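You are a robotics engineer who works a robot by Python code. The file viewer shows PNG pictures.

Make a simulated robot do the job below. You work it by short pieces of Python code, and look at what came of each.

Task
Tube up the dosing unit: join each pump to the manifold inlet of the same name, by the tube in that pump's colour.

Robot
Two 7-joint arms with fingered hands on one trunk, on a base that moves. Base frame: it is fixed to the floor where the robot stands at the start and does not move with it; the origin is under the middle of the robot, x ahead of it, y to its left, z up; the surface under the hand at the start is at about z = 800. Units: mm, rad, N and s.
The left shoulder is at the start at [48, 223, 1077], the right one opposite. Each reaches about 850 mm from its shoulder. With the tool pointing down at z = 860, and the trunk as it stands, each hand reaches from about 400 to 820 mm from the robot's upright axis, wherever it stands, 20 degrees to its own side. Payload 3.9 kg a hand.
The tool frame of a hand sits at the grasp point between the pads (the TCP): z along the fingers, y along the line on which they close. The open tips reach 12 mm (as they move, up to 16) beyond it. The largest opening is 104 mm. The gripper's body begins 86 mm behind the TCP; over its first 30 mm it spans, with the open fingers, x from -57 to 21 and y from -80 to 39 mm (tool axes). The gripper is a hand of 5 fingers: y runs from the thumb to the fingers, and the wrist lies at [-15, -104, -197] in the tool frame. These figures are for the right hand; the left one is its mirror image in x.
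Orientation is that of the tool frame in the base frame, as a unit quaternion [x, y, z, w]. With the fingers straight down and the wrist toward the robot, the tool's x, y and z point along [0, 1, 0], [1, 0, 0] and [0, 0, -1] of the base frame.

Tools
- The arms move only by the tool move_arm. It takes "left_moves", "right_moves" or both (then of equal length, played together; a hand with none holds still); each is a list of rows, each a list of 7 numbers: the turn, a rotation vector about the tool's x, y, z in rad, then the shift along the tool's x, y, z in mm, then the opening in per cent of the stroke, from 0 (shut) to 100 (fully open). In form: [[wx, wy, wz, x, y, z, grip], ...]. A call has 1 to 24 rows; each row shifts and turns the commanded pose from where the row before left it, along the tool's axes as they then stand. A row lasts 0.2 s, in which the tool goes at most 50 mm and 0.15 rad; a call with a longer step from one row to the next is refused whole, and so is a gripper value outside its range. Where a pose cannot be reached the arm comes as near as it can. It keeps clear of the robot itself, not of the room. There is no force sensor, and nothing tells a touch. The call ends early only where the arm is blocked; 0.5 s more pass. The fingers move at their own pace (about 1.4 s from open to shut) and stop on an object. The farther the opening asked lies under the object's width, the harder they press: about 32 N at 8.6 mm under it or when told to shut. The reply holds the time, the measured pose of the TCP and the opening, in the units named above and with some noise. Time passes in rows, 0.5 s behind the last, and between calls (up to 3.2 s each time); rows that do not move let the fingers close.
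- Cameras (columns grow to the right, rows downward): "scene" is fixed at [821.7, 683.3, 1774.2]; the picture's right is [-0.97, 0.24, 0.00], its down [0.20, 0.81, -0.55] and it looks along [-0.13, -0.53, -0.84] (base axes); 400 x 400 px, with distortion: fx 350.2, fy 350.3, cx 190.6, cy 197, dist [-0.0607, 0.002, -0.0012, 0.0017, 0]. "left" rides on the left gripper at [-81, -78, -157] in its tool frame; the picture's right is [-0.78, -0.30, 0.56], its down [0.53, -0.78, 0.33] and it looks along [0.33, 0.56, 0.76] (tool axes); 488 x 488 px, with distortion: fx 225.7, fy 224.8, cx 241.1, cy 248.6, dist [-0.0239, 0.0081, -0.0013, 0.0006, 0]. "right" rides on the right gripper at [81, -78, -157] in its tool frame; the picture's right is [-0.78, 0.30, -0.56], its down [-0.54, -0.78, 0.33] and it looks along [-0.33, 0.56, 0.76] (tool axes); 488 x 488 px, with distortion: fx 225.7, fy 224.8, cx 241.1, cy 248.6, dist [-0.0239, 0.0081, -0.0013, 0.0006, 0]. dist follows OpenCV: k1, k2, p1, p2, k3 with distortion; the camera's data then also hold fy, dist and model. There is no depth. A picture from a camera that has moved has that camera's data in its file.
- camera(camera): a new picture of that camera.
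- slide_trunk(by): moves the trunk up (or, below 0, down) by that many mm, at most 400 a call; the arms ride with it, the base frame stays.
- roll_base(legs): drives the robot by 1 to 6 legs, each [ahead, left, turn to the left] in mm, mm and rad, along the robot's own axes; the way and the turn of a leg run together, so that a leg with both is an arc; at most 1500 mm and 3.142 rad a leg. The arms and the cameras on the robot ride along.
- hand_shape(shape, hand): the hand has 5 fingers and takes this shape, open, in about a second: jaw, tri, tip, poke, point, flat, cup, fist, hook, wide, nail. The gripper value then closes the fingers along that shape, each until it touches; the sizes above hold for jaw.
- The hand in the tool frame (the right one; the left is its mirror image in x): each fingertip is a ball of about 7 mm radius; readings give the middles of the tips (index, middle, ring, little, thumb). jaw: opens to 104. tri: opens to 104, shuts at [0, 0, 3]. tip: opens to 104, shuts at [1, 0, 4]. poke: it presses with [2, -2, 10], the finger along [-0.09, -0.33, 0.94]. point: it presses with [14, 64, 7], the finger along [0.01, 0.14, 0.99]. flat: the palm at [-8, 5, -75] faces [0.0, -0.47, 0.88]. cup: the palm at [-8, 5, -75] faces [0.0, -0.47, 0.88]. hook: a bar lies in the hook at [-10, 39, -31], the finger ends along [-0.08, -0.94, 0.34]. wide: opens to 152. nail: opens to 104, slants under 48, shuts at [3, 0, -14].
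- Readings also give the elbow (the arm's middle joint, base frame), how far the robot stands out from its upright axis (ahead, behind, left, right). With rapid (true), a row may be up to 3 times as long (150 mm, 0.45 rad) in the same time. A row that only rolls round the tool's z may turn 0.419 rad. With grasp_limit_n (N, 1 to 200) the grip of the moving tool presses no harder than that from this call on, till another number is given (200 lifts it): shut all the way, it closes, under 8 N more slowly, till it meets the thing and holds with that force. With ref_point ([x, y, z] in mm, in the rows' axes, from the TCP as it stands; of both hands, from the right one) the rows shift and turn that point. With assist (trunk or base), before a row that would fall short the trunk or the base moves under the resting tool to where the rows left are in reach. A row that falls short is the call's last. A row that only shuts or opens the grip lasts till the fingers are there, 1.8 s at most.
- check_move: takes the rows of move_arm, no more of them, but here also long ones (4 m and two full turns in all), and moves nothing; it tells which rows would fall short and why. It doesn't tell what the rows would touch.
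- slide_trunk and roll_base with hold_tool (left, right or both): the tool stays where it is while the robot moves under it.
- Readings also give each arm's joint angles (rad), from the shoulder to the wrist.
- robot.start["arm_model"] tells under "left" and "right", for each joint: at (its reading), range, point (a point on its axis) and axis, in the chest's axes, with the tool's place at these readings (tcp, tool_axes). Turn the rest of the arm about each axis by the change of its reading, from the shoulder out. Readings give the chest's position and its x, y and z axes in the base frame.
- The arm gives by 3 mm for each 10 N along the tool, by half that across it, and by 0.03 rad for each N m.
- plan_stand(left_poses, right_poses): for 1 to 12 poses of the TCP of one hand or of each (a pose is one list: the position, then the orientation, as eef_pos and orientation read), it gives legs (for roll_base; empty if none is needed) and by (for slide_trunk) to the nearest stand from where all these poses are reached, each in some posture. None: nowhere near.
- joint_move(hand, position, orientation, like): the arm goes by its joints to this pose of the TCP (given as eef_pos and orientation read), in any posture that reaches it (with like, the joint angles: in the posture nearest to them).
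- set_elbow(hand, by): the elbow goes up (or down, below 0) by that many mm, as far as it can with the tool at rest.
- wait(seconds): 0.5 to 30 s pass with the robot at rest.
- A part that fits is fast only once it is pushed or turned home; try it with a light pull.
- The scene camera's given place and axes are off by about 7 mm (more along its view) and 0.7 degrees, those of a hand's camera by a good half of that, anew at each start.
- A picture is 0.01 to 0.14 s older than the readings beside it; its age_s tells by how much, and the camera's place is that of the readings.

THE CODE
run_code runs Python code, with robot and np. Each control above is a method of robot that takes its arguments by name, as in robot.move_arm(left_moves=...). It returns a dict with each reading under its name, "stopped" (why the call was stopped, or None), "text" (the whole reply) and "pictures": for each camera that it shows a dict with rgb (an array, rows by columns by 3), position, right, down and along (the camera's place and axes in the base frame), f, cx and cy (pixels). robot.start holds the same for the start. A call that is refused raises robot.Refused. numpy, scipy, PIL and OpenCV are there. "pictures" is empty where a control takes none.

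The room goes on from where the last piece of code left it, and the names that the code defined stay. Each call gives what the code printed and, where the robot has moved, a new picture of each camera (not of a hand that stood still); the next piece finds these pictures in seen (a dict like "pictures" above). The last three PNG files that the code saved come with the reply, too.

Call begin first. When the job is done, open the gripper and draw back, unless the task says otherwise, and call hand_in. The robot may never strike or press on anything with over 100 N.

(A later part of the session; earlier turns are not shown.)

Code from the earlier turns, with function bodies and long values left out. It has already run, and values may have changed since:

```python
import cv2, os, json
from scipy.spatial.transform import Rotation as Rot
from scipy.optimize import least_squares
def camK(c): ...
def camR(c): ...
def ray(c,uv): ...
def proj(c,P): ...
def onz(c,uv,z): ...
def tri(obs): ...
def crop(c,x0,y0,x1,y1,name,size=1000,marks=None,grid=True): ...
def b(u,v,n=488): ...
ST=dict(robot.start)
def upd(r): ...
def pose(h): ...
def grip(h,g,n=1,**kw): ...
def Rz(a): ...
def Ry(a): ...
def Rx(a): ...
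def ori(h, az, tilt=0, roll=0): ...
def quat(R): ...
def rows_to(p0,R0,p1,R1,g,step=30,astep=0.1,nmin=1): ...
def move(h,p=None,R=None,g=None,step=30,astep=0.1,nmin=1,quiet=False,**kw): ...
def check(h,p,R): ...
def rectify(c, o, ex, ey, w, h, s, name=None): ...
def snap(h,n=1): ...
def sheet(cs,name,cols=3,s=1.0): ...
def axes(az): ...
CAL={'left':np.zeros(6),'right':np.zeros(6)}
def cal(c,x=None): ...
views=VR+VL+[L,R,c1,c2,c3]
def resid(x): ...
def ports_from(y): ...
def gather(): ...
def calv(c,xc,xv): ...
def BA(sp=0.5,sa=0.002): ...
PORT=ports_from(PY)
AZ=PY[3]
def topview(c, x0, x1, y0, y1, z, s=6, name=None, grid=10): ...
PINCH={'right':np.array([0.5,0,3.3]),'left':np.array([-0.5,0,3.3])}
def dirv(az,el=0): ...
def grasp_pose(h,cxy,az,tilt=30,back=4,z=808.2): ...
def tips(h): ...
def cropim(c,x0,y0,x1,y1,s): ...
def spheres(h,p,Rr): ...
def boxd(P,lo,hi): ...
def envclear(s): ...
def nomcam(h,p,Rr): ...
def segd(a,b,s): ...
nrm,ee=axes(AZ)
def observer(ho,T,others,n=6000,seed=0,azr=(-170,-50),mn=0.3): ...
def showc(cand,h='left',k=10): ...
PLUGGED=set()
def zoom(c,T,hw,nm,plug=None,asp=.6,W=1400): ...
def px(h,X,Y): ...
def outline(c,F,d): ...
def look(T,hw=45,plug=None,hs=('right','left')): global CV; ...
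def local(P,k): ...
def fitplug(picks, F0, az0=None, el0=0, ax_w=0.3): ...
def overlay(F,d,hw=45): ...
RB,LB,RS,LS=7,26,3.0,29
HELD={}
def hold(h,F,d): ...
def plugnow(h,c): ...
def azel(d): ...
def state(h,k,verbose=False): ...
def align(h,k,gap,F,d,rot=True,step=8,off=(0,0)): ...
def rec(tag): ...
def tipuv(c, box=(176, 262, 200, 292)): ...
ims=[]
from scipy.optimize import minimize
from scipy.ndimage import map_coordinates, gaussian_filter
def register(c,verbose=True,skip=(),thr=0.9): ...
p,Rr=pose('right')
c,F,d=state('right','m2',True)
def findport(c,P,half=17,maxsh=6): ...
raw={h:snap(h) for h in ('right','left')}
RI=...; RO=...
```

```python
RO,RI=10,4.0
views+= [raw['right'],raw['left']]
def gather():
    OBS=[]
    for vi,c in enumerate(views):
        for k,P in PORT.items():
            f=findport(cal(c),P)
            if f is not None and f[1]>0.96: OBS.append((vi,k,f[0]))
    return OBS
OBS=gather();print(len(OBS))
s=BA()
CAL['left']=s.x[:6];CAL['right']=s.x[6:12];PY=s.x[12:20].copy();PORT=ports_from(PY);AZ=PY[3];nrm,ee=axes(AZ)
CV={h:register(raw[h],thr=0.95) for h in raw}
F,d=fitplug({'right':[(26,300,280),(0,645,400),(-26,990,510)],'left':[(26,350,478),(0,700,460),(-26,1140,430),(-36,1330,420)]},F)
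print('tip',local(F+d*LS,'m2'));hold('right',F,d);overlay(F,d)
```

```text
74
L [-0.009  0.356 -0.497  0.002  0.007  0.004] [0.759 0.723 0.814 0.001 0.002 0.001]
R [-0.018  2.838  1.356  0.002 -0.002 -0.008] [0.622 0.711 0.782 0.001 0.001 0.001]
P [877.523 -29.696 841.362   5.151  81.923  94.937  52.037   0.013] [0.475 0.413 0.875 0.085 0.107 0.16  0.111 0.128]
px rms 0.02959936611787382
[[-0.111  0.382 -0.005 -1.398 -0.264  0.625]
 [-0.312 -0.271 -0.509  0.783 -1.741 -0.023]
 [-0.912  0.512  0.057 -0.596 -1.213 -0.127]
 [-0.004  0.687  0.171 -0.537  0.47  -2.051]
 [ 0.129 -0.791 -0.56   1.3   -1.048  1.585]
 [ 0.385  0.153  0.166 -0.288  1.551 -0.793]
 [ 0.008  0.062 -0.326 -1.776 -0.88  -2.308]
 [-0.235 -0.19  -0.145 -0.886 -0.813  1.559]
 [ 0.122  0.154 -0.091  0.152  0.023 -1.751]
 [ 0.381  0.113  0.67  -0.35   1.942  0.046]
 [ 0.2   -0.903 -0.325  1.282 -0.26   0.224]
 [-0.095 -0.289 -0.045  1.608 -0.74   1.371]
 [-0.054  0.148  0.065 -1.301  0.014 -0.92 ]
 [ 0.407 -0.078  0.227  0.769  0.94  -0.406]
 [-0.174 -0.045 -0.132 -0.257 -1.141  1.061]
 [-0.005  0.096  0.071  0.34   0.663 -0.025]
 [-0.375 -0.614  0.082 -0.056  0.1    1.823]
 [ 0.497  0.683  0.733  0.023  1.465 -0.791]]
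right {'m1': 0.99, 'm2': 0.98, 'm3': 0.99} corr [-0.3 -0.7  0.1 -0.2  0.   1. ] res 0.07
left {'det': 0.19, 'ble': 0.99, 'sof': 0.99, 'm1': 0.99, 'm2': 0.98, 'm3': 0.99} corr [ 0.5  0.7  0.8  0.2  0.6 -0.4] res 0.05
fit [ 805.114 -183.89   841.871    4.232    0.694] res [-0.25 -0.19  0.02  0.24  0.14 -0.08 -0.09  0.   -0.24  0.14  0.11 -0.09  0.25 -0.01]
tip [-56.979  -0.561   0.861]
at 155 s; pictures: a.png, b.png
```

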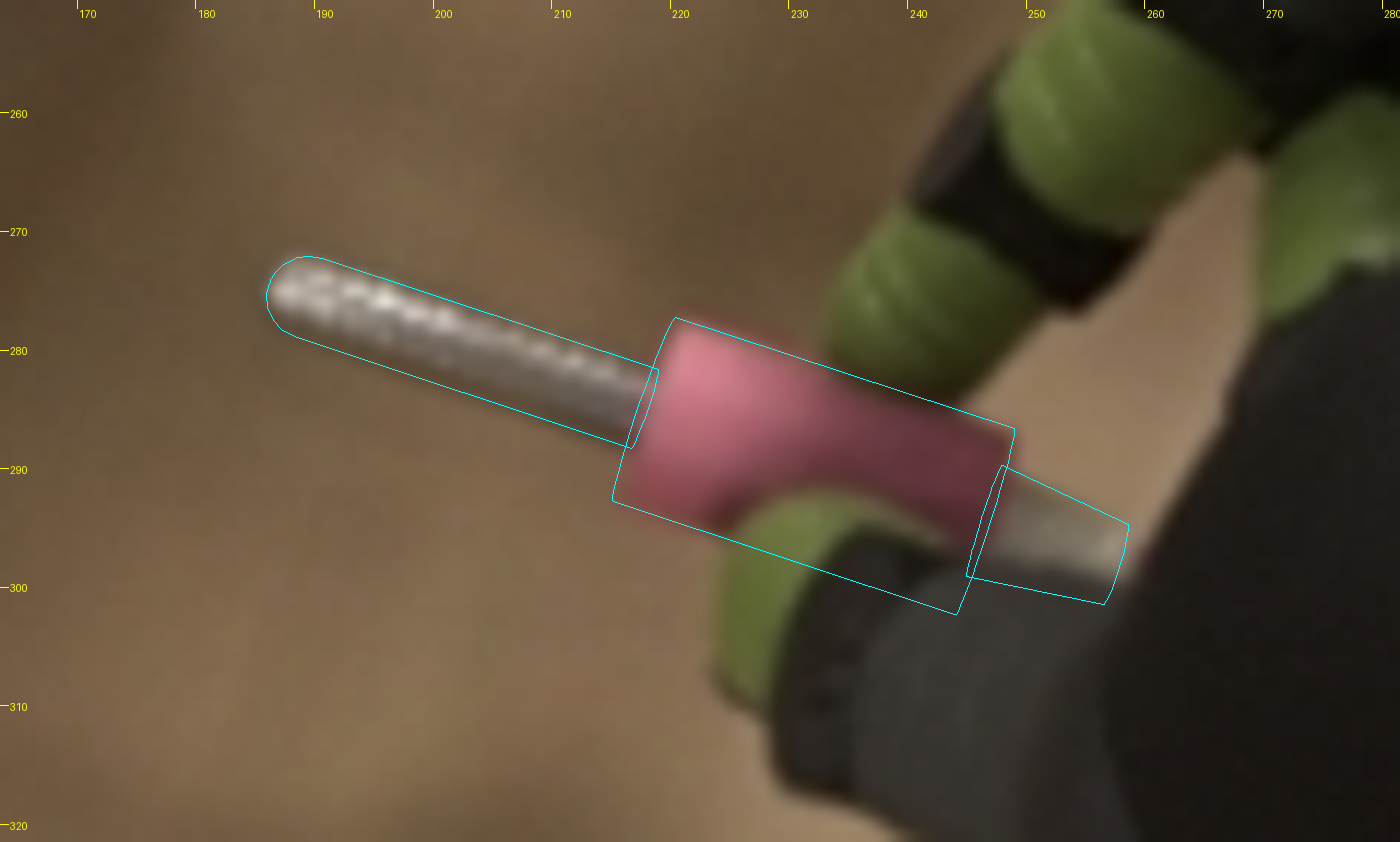

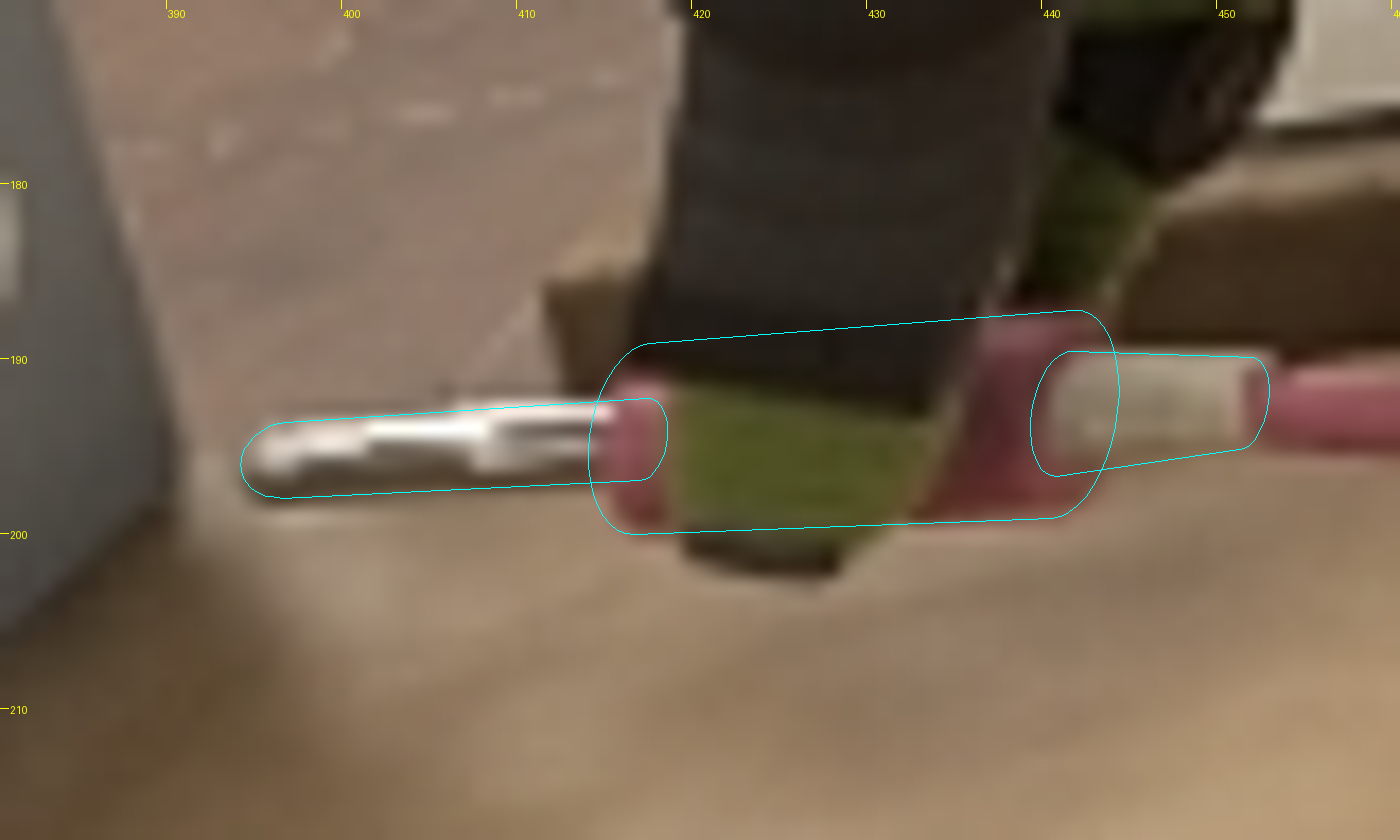

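```python
align('right','m2',25,F,d);c,F,d=state('right','m2',True)
align('right','m2',12,F,d,rot=False,step=5);c,F,d=state('right','m2',True)
align('right','m2',6,F,d,rot=False,step=3);c,F,d=state('right','m2',True)
align('right','m2',3,F,d,rot=False,step=3);c,F,d=state('right','m2',True)
look(F,45,(F,d))
```

```text
right {'m1': 0.97, 'm2': 0.97, 'm3': 0.97} corr [ 0.5 -0.2 -0.3 -0.2 -0.1  0.8] res 0.16
  tip(ahead,left,up) [-24.61   0.26  -0.48] az/el [5.24 0.32] grip 8.4 corr [ 0.5 -0.2 -0.3]
right {'m1': 0.97, 'm2': 0.95, 'm3': 0.97} corr [-0.5 -0.3  0.1  0.1  0.   0.4] res 0.05
  tip(ahead,left,up) [-12.79  -0.59   0.13] az/el [5.1  0.23] grip 8.4 corr [-0.5 -0.3  0.1]
right {'m1': 0.97, 'm2': 0.94, 'm3': 0.95} corr [-1.2 -1.5 -0.2  0.2 -0.1  0.1] res 0.12
  tip(ahead,left,up) [-6.44 -0.17  0.81] az/el [5.04 0.33] grip 8.4 corr [-1.2 -1.5 -0.2]
right {'m1': 0.96, 'm2': 0.88, 'm3': 0.95} corr [-0.3 -1.2 -0.3 -0.1 -0.1  0. ] res 0.05
  tip(ahead,left,up) [-1.95  0.03  0.29] az/el [5.07 0.22] grip 8.4 corr [-0.3 -1.2 -0.3]
right {'m1': 0.96, 'm2': 0.89, 'm3': 0.96} corr [-0.4 -1.1 -0.2 -0.  -0.1  0.1] res 0.04
left {'det': 0.28, 'ble': 0.99, 'sof': 0.99, 'm1': 0.99, 'm2': 0.89, 'm3': 0.21} corr [ 0.5  0.7  0.8  0.4  0.6 -0.6] res 0.05
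at 160 s; pictures: scene, right, a.png, b.png
```

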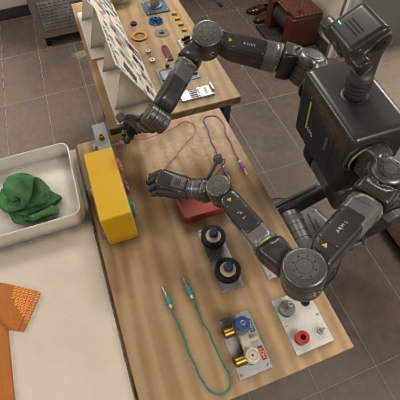

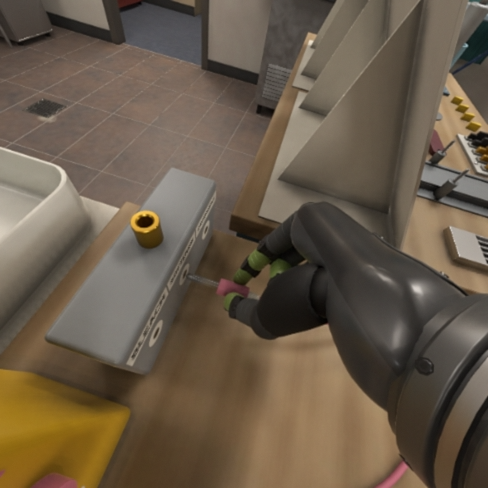

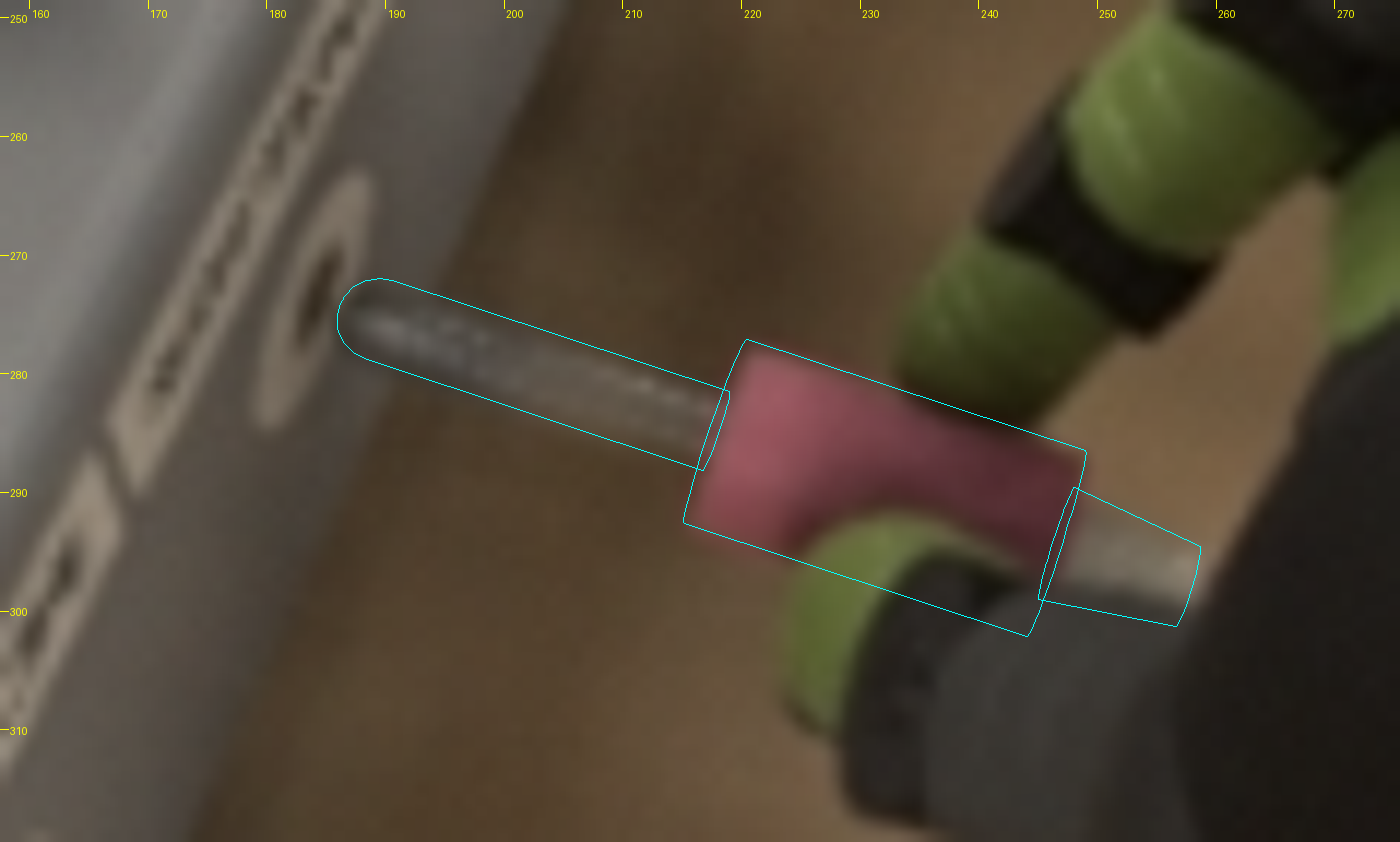

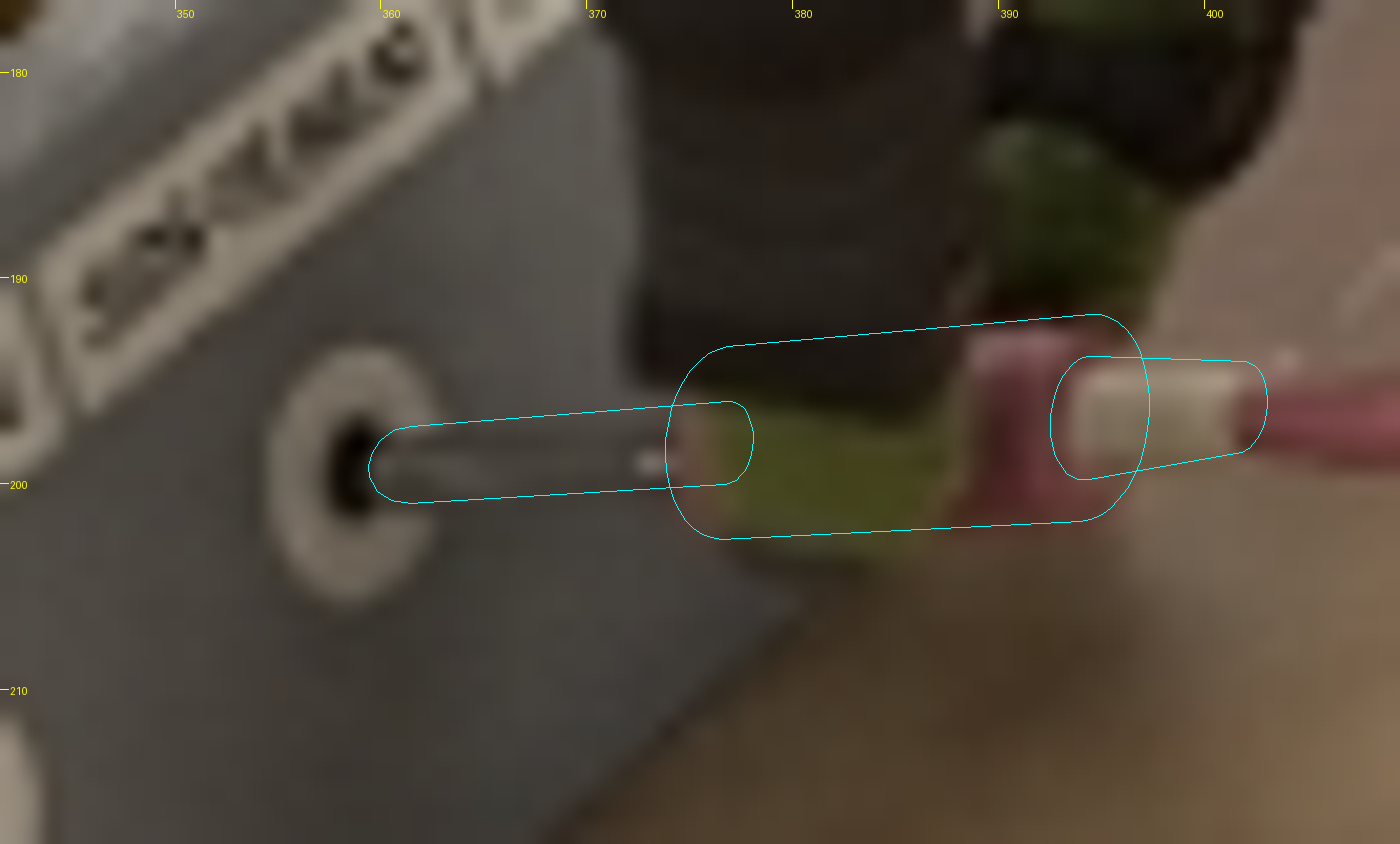

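```python
def shift(h,v,step=2,**kw):
    p,Rr=pose(h);r=move(h,p+np.array(v,float),Rr,step=step,quiet=True,**kw);dp=pose(h)[0]-p
    print('  moved(ahead,left,up)',np.round([dp@nrm,-dp@ee,dp[2]],1),'turn',np.degrees(Rot.from_matrix(pose(h)[1]@Rr.T).as_rotvec()).round(2),'grip',ST[h+'_grip_width']);return r
shift('right',nrm*10+ee*0.4)
c,F,d=state('right','m2',True)
look(F,45,(F,d))
```

```text
moved(ahead,left,up) [10.3  0.2 -0.6] turn [0. 0. 0.] grip 8.6
right {'m1': 0.94, 'm2': 0.81, 'm3': 0.94} corr [-0.7 -0.4 -0.4 -0.2 -0.1  0.6] res 0.06
  tip(ahead,left,up) [ 7.73 -0.1   0.34] az/el [5.09 0.27] grip 8.6 corr [-0.7 -0.4 -0.4]
right {'m1': 0.94, 'm2': 0.79, 'm3': 0.94} corr [-0.5 -0.5 -0.5 -0.3 -0.2  0.7] res 0.08
left {'det': 0.27, 'ble': 0.99, 'sof': 0.99, 'm1': 0.98, 'm2': 0.79, 'm3': 0.43} corr [ 0.5  0.7  0.8  0.4  0.6 -0.6] res 0.05
at 162 s; pictures: scene, right, a.png, b.png
```

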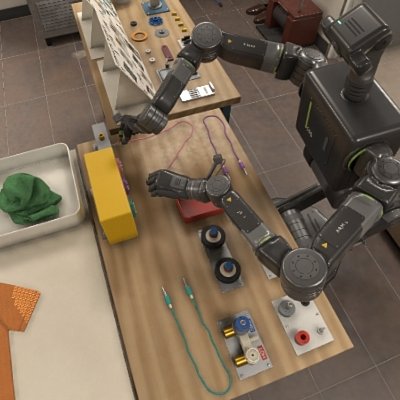

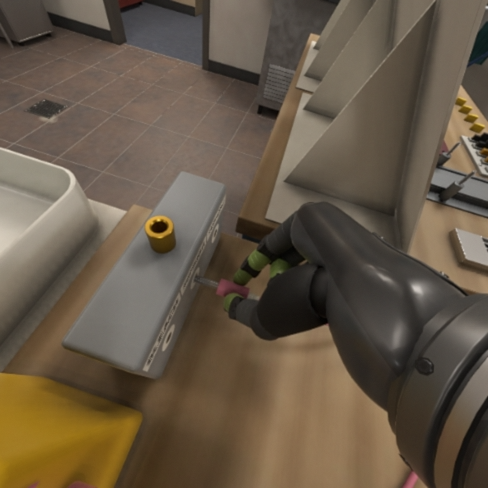

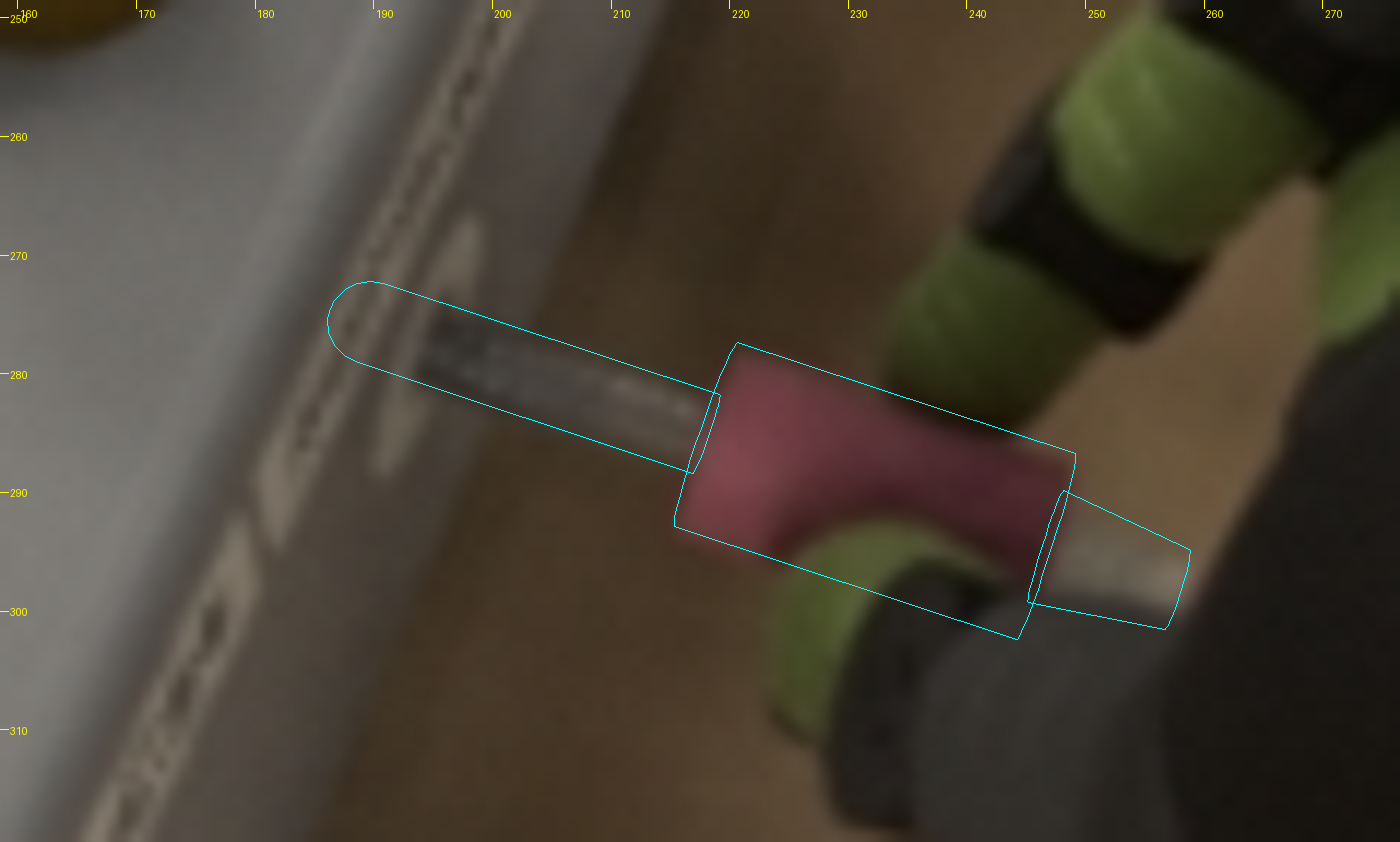

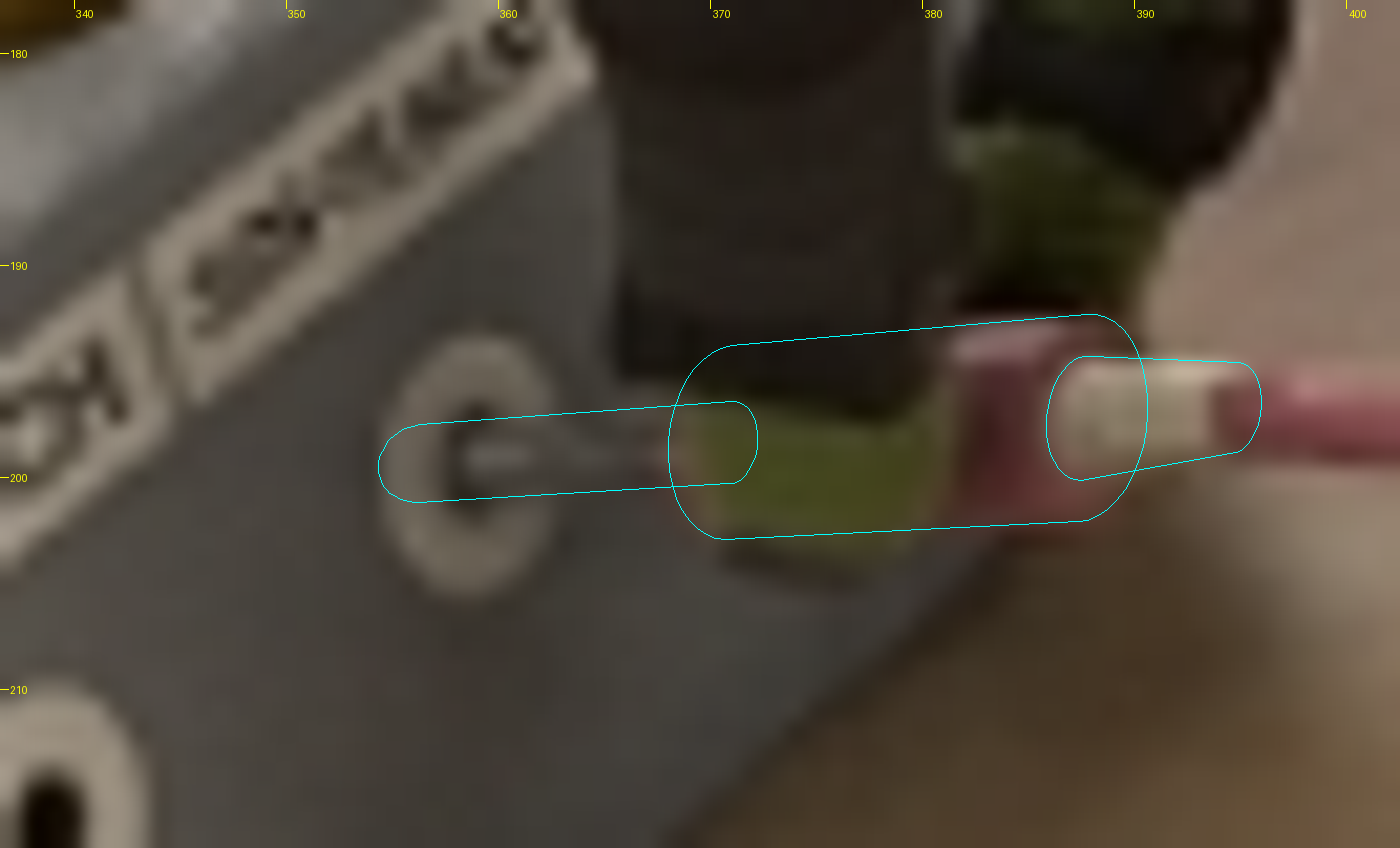

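```python
def est(h,k):
    c=cal(snap(h));F,d=plugnow(h,c);print('  est tip',local(F+d*LS,k).round(1),'body front',local(F,k).round(1),ST[h+'_fingertips'][0],ST[h+'_fingertips'][4]);return c,F,d
shift('right',nrm*8);est('right','m2')
grip('right',0,3,grasp_limit_n=28)
ims=[]
for i in range(4):
    shift('right',nrm*3.5);c,F,d=est('right','m2');ims.append(cropim(c,190,255,270,315,8))
sheet(ims,'c.png',2)
look(F,45,(F,d))
```

```text
moved(ahead,left,up) [ 6.8 -1.6 -0.9] turn [-0.09  0.13 -0.14] grip 7.5
  est tip [16.5 -2.1  0.8] body front [-12.5  -1.9   0.7] [2.3, 8.9, 3.6] [-0.1, -11.9, 2.5]
  moved(ahead,left,up) [3.8 0.9 3.5] turn [ 0.03 -0.11 -0.11] grip 3.1
  est tip [19.3  0.2  7.5] body front [-9.7  0.3  7.2] [1.0, 1.9, 2.2] [1.0, -4.3, 0.5]
  moved(ahead,left,up) [ 2.9 -1.  -2.1] turn [0.05 0.11 0.25] grip 0.6
  est tip [22.2  0.5  5.2] body front [-6.8  0.5  5. ] [1.2, 5.2, 3.8] [0.0, -6.0, 1.7]
  moved(ahead,left,up) [ 1.9  2.  -0.2] turn [ 0.03  0.   -0.11] grip 3.5
  est tip [24.7  0.3  5.4] body front [-4.3  0.3  5.2] [0.9, 5.8, 3.1] [-0.6, -6.1, 2.1]
  moved(ahead,left,up) [ 4.2 -1.2 -0.9] turn [-0.    0.14 -0.  ] grip 5.3
  est tip [28.9  0.3  6.5] body front [-0.1  0.4  6.3] [2.7, 5.1, 2.1] [-1.7, -6.0, 1.6]
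right no ports {'m1': np.float64(0.86), 'm2': np.float64(0.72), 'm3': np.float64(0.68)}
left {'det': 0.24, 'ble': 0.99, 'sof': 0.99, 'm1': 0.98, 'm2': 0.66, 'm3': 0.28} corr [-0.6 -0.3 -0.6  0.5 -0.5  0.2] res 0.07
at 168 s; pictures: scene, right, c.png, a.png, b.png
```

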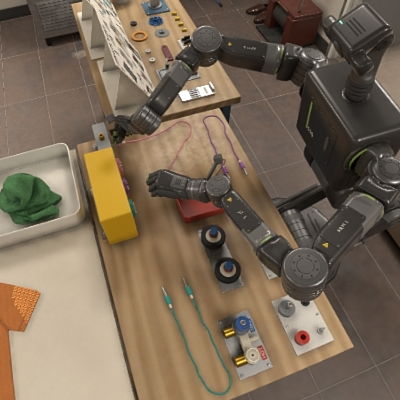

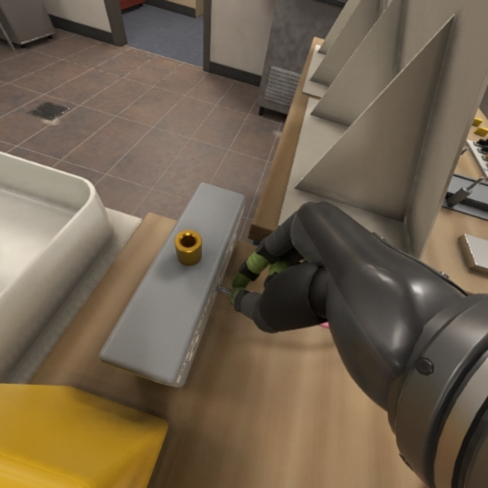

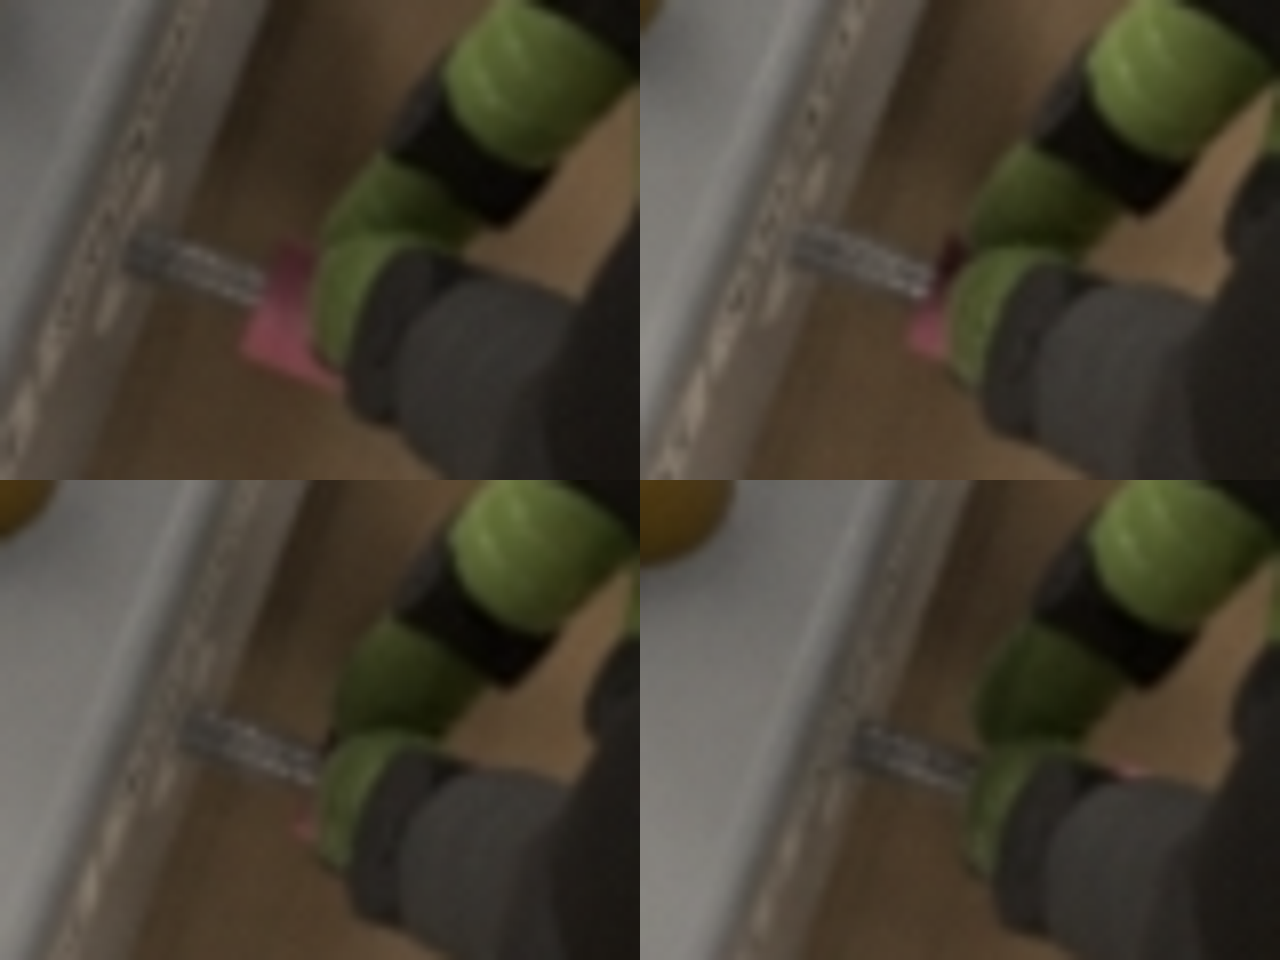

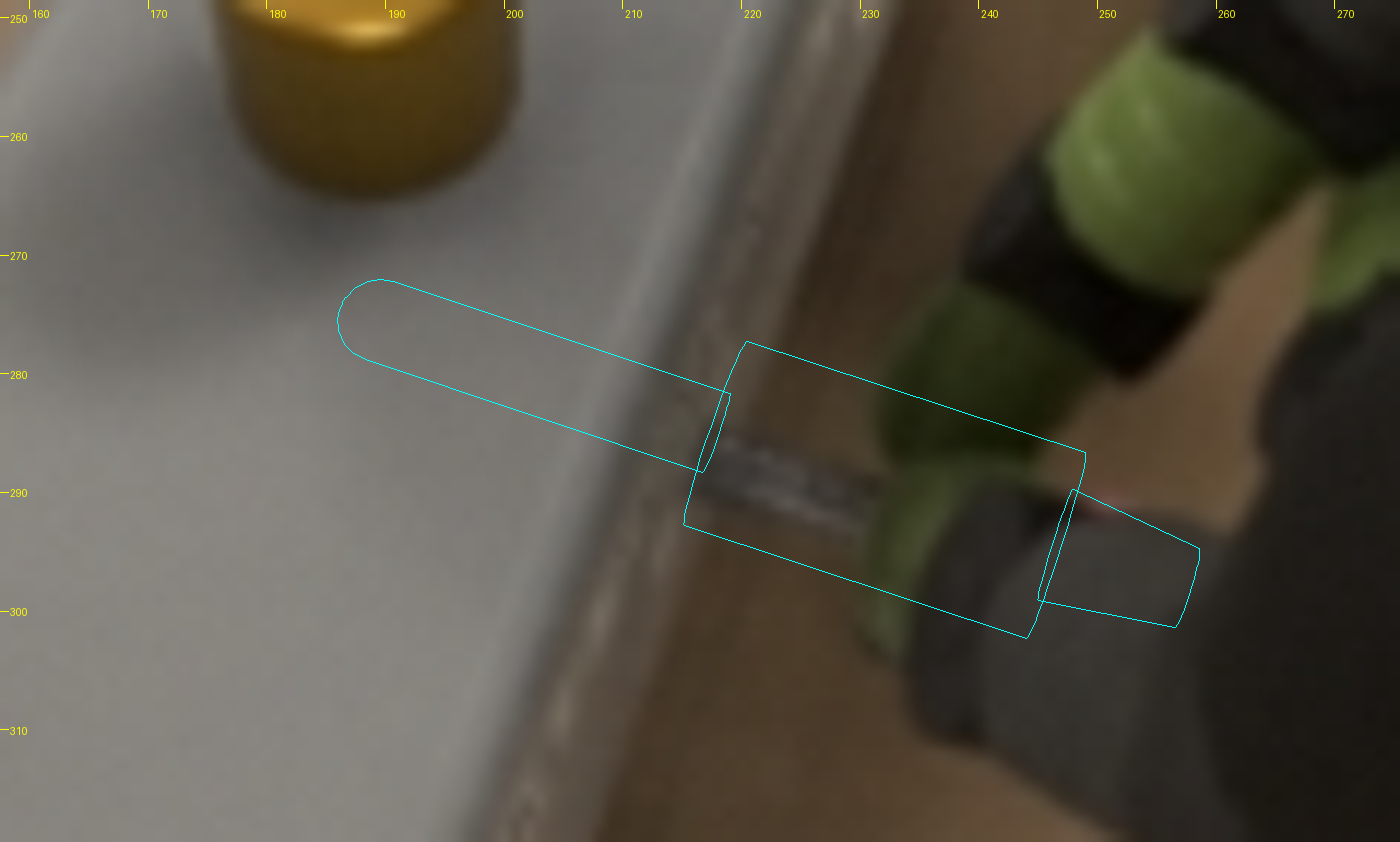

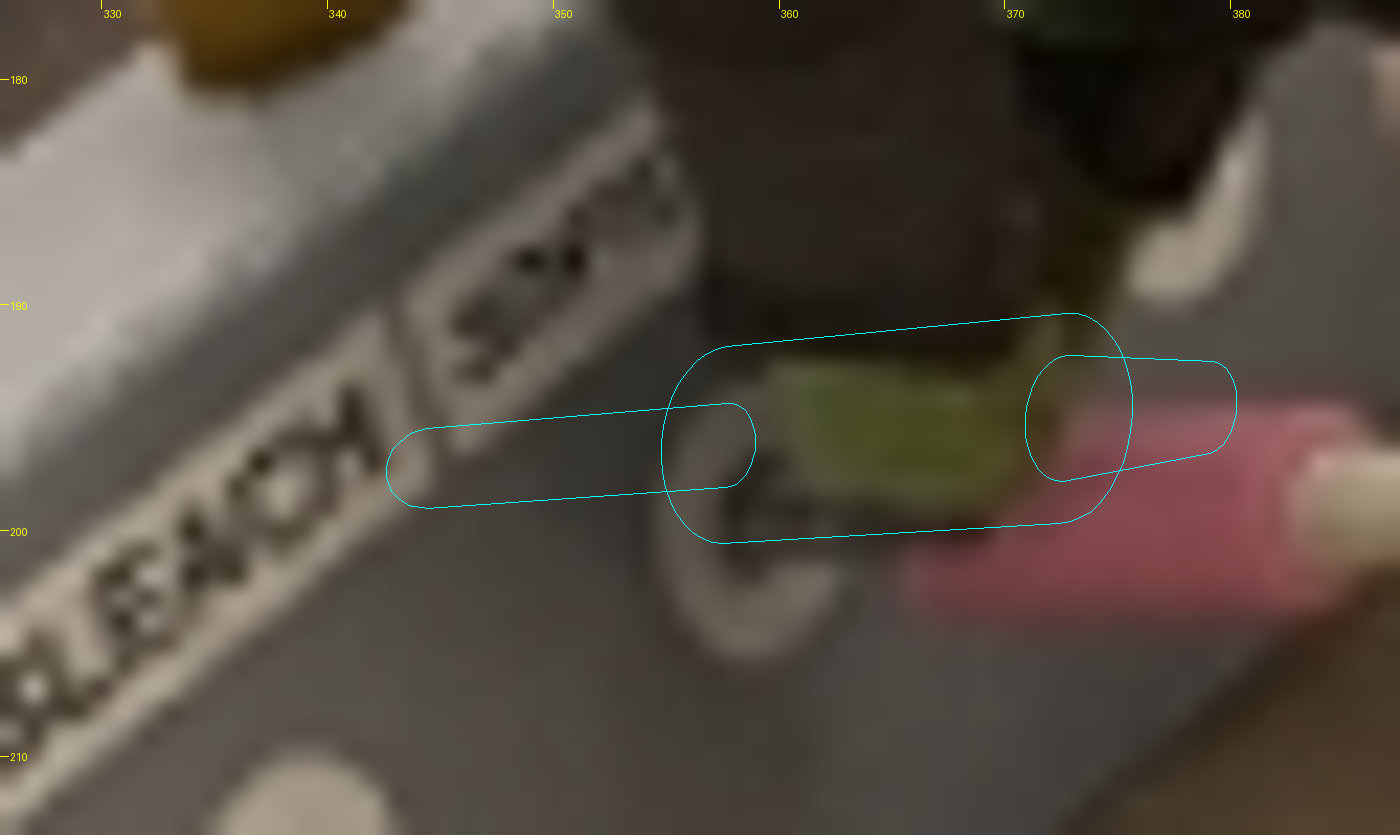

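```python
f,dd=HELD['right'];c=cal(snap('right'));Fw,dw=plugnow('right',c);p,Rr=pose('right')
pc=p+Rr@PINCH['right'];v=pc-Fw;print('pinch relative to the held plug front (ahead,left,up)',np.round([v@nrm,-v@ee,v[2]],1))
grip('right',26,grasp_limit_n=15)
shift('right',-nrm*22+[0,0,-2],step=6)
print(local(pose('right')[0]+pose('right')[1]@PINCH['right'],'m2'),[local(t,'m2').round(1) for t in tips('right')[[0,4]]])
look(PORT['m2']-nrm*25,45,(PORT['m2']-nrm*15,nrm))
```

```text
pinch relative to the held plug front (ahead,left,up) [-18.   -2.    2.7]
  moved(ahead,left,up) [-20.9   0.3  -1.5] turn [ 0.   -0.14  0.  ] grip 26.7
[-37.666  -1.207   4.516] [array([-38.3, -22.1,   3.7]), array([-37.4,  20.5,   4.5])]
right {'m1': 0.92, 'm2': 0.71, 'm3': 0.94} corr [-0.9 -1.1 -0.6 -0.4 -0.2  1.1] res 0.12
left {'det': 0.25, 'ble': 0.99, 'sof': 0.99, 'm1': 0.97, 'm2': 0.76, 'm3': 0.38} corr [-0.5  0.2 -0.6  0.3 -0.4 -0. ] res 0.08
at 170 s; pictures: scene, right, a.png, b.png
```

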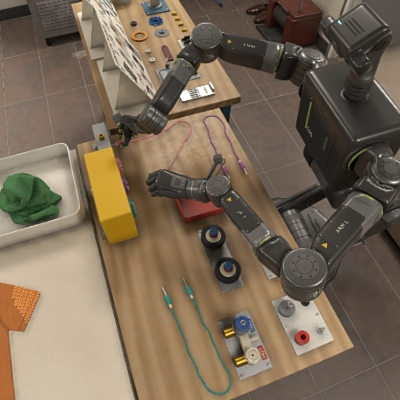

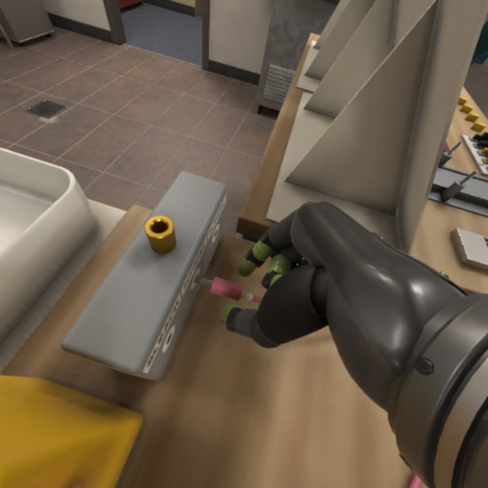

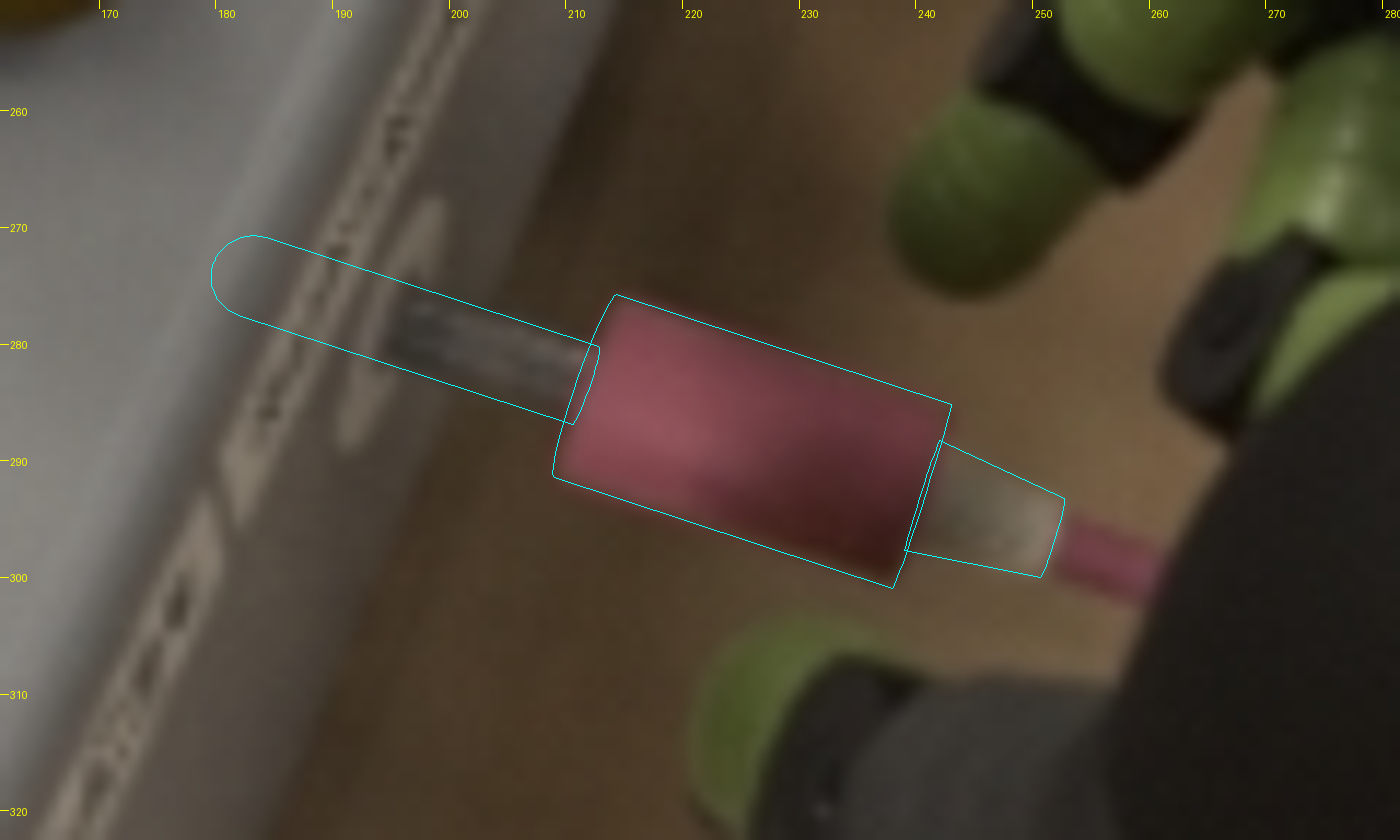

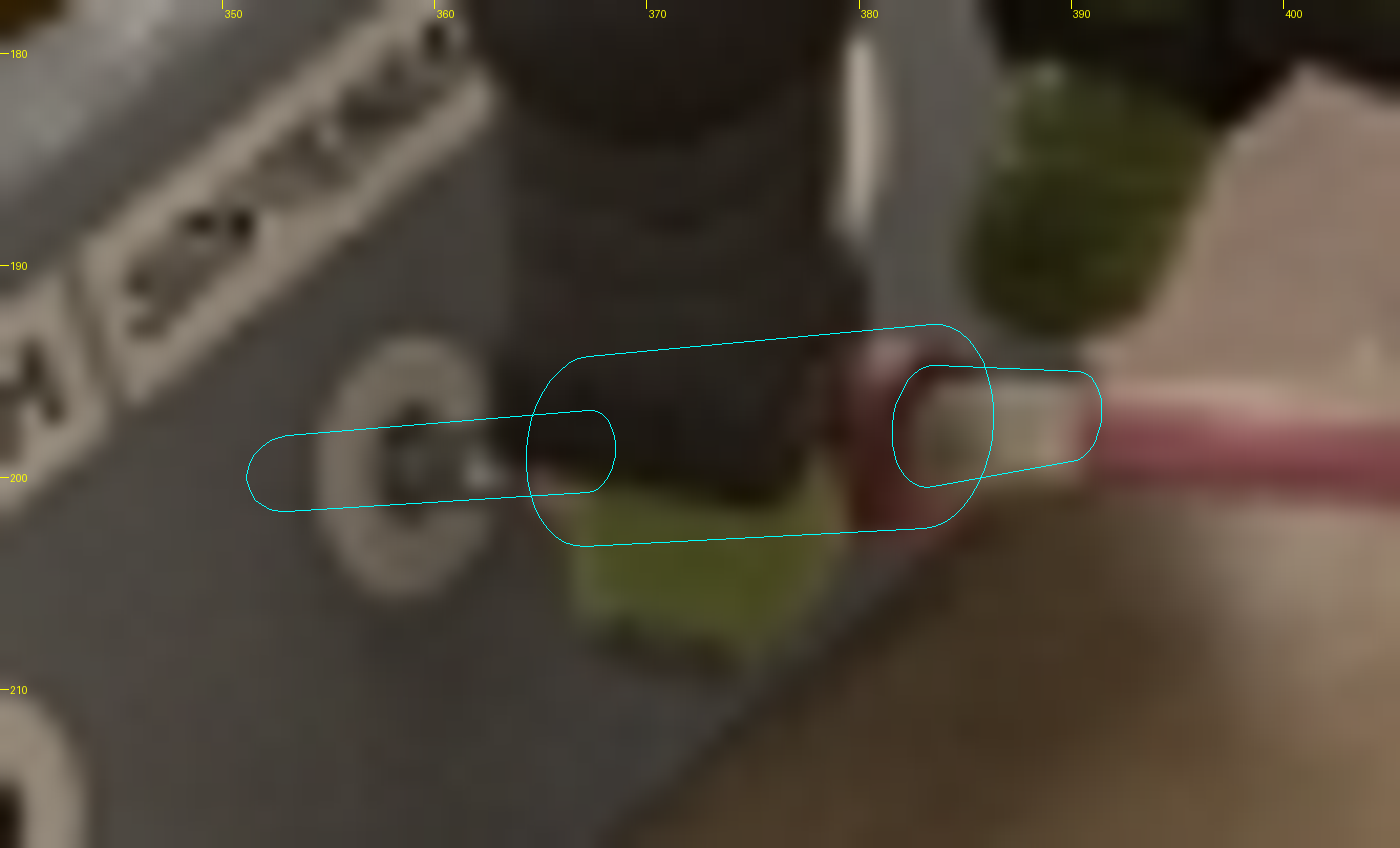

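```python
def world(k,l): return PORT[k]+nrm*l[0]-ee*l[1]+np.array([0,0,l[2]])
def pinch(h): p,Rr=pose(h); return p+Rr@PINCH[h]
def pinch_to(h,k,l,n=2,step=3):
    for i in range(n):
        p,Rr=pose(h);dv=world(k,l)-pinch(h)
        if np.linalg.norm(dv)<0.7: break
        move(h,p+dv,Rr,step=step,quiet=True)
    print('  pinch at',local(pinch(h),k).round(1))
pinch_to('right','m2',[-34,-1.3,-1.5],3)
grip('right',0,grasp_limit_n=20);upd(robot.wait(seconds=1))
def rep(h,k):
    print('  pinch',local(pinch(h),k).round(1),'tips',[local(t,k).round(1) for t in tips(h)[[0,4]]],'grip',ST[h+'_grip_width'])
rep('right','m2')
ims=[cropim(snap('right'),190,255,270,315,8)]
for i in range(3):
    shift('right',nrm*3.5);rep('right','m2');ims.append(cropim(snap('right'),190,255,270,315,8))
    if ST['right_grip_width']<5.5: break
sheet(ims,'c.png',2)
```

```text
pinch at [-33.5  -1.4  -2.9]
  pinch [-33.6  -1.3  -3.2] tips [array([-33.4, -11.9,  -3.5]), array([-34.9,   9.4,  -1.9])] grip 9.0
  moved(ahead,left,up) [ 1.6 -1.2  1. ] turn [ 0.04  0.25 -0.22] grip 9.0
  pinch [-32.   -2.5  -2.2] tips [array([-31.8, -13.1,  -2.5]), array([-34. ,   8.2,  -1. ])] grip 9.0
  moved(ahead,left,up) [ 2.3  1.3 -1.4] turn [-0.    0.11  0.  ] grip 9.1
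  pinch [-29.7  -1.2  -3.6] tips [array([-29.5, -11.7,  -3.2]), array([-31.7,   9.5,  -2.4])] grip 9.1
  moved(ahead,left,up) [0.5 0.2 0.8] turn [-0.12  0.11 -0.03] grip 9.1
  pinch [-29.1  -1.1  -2.8] tips [array([-29. , -11.6,  -2.4]), array([-31.1,   9.7,  -1.7])] grip 9.1
at 178 s; pictures: scene, right, c.png
```

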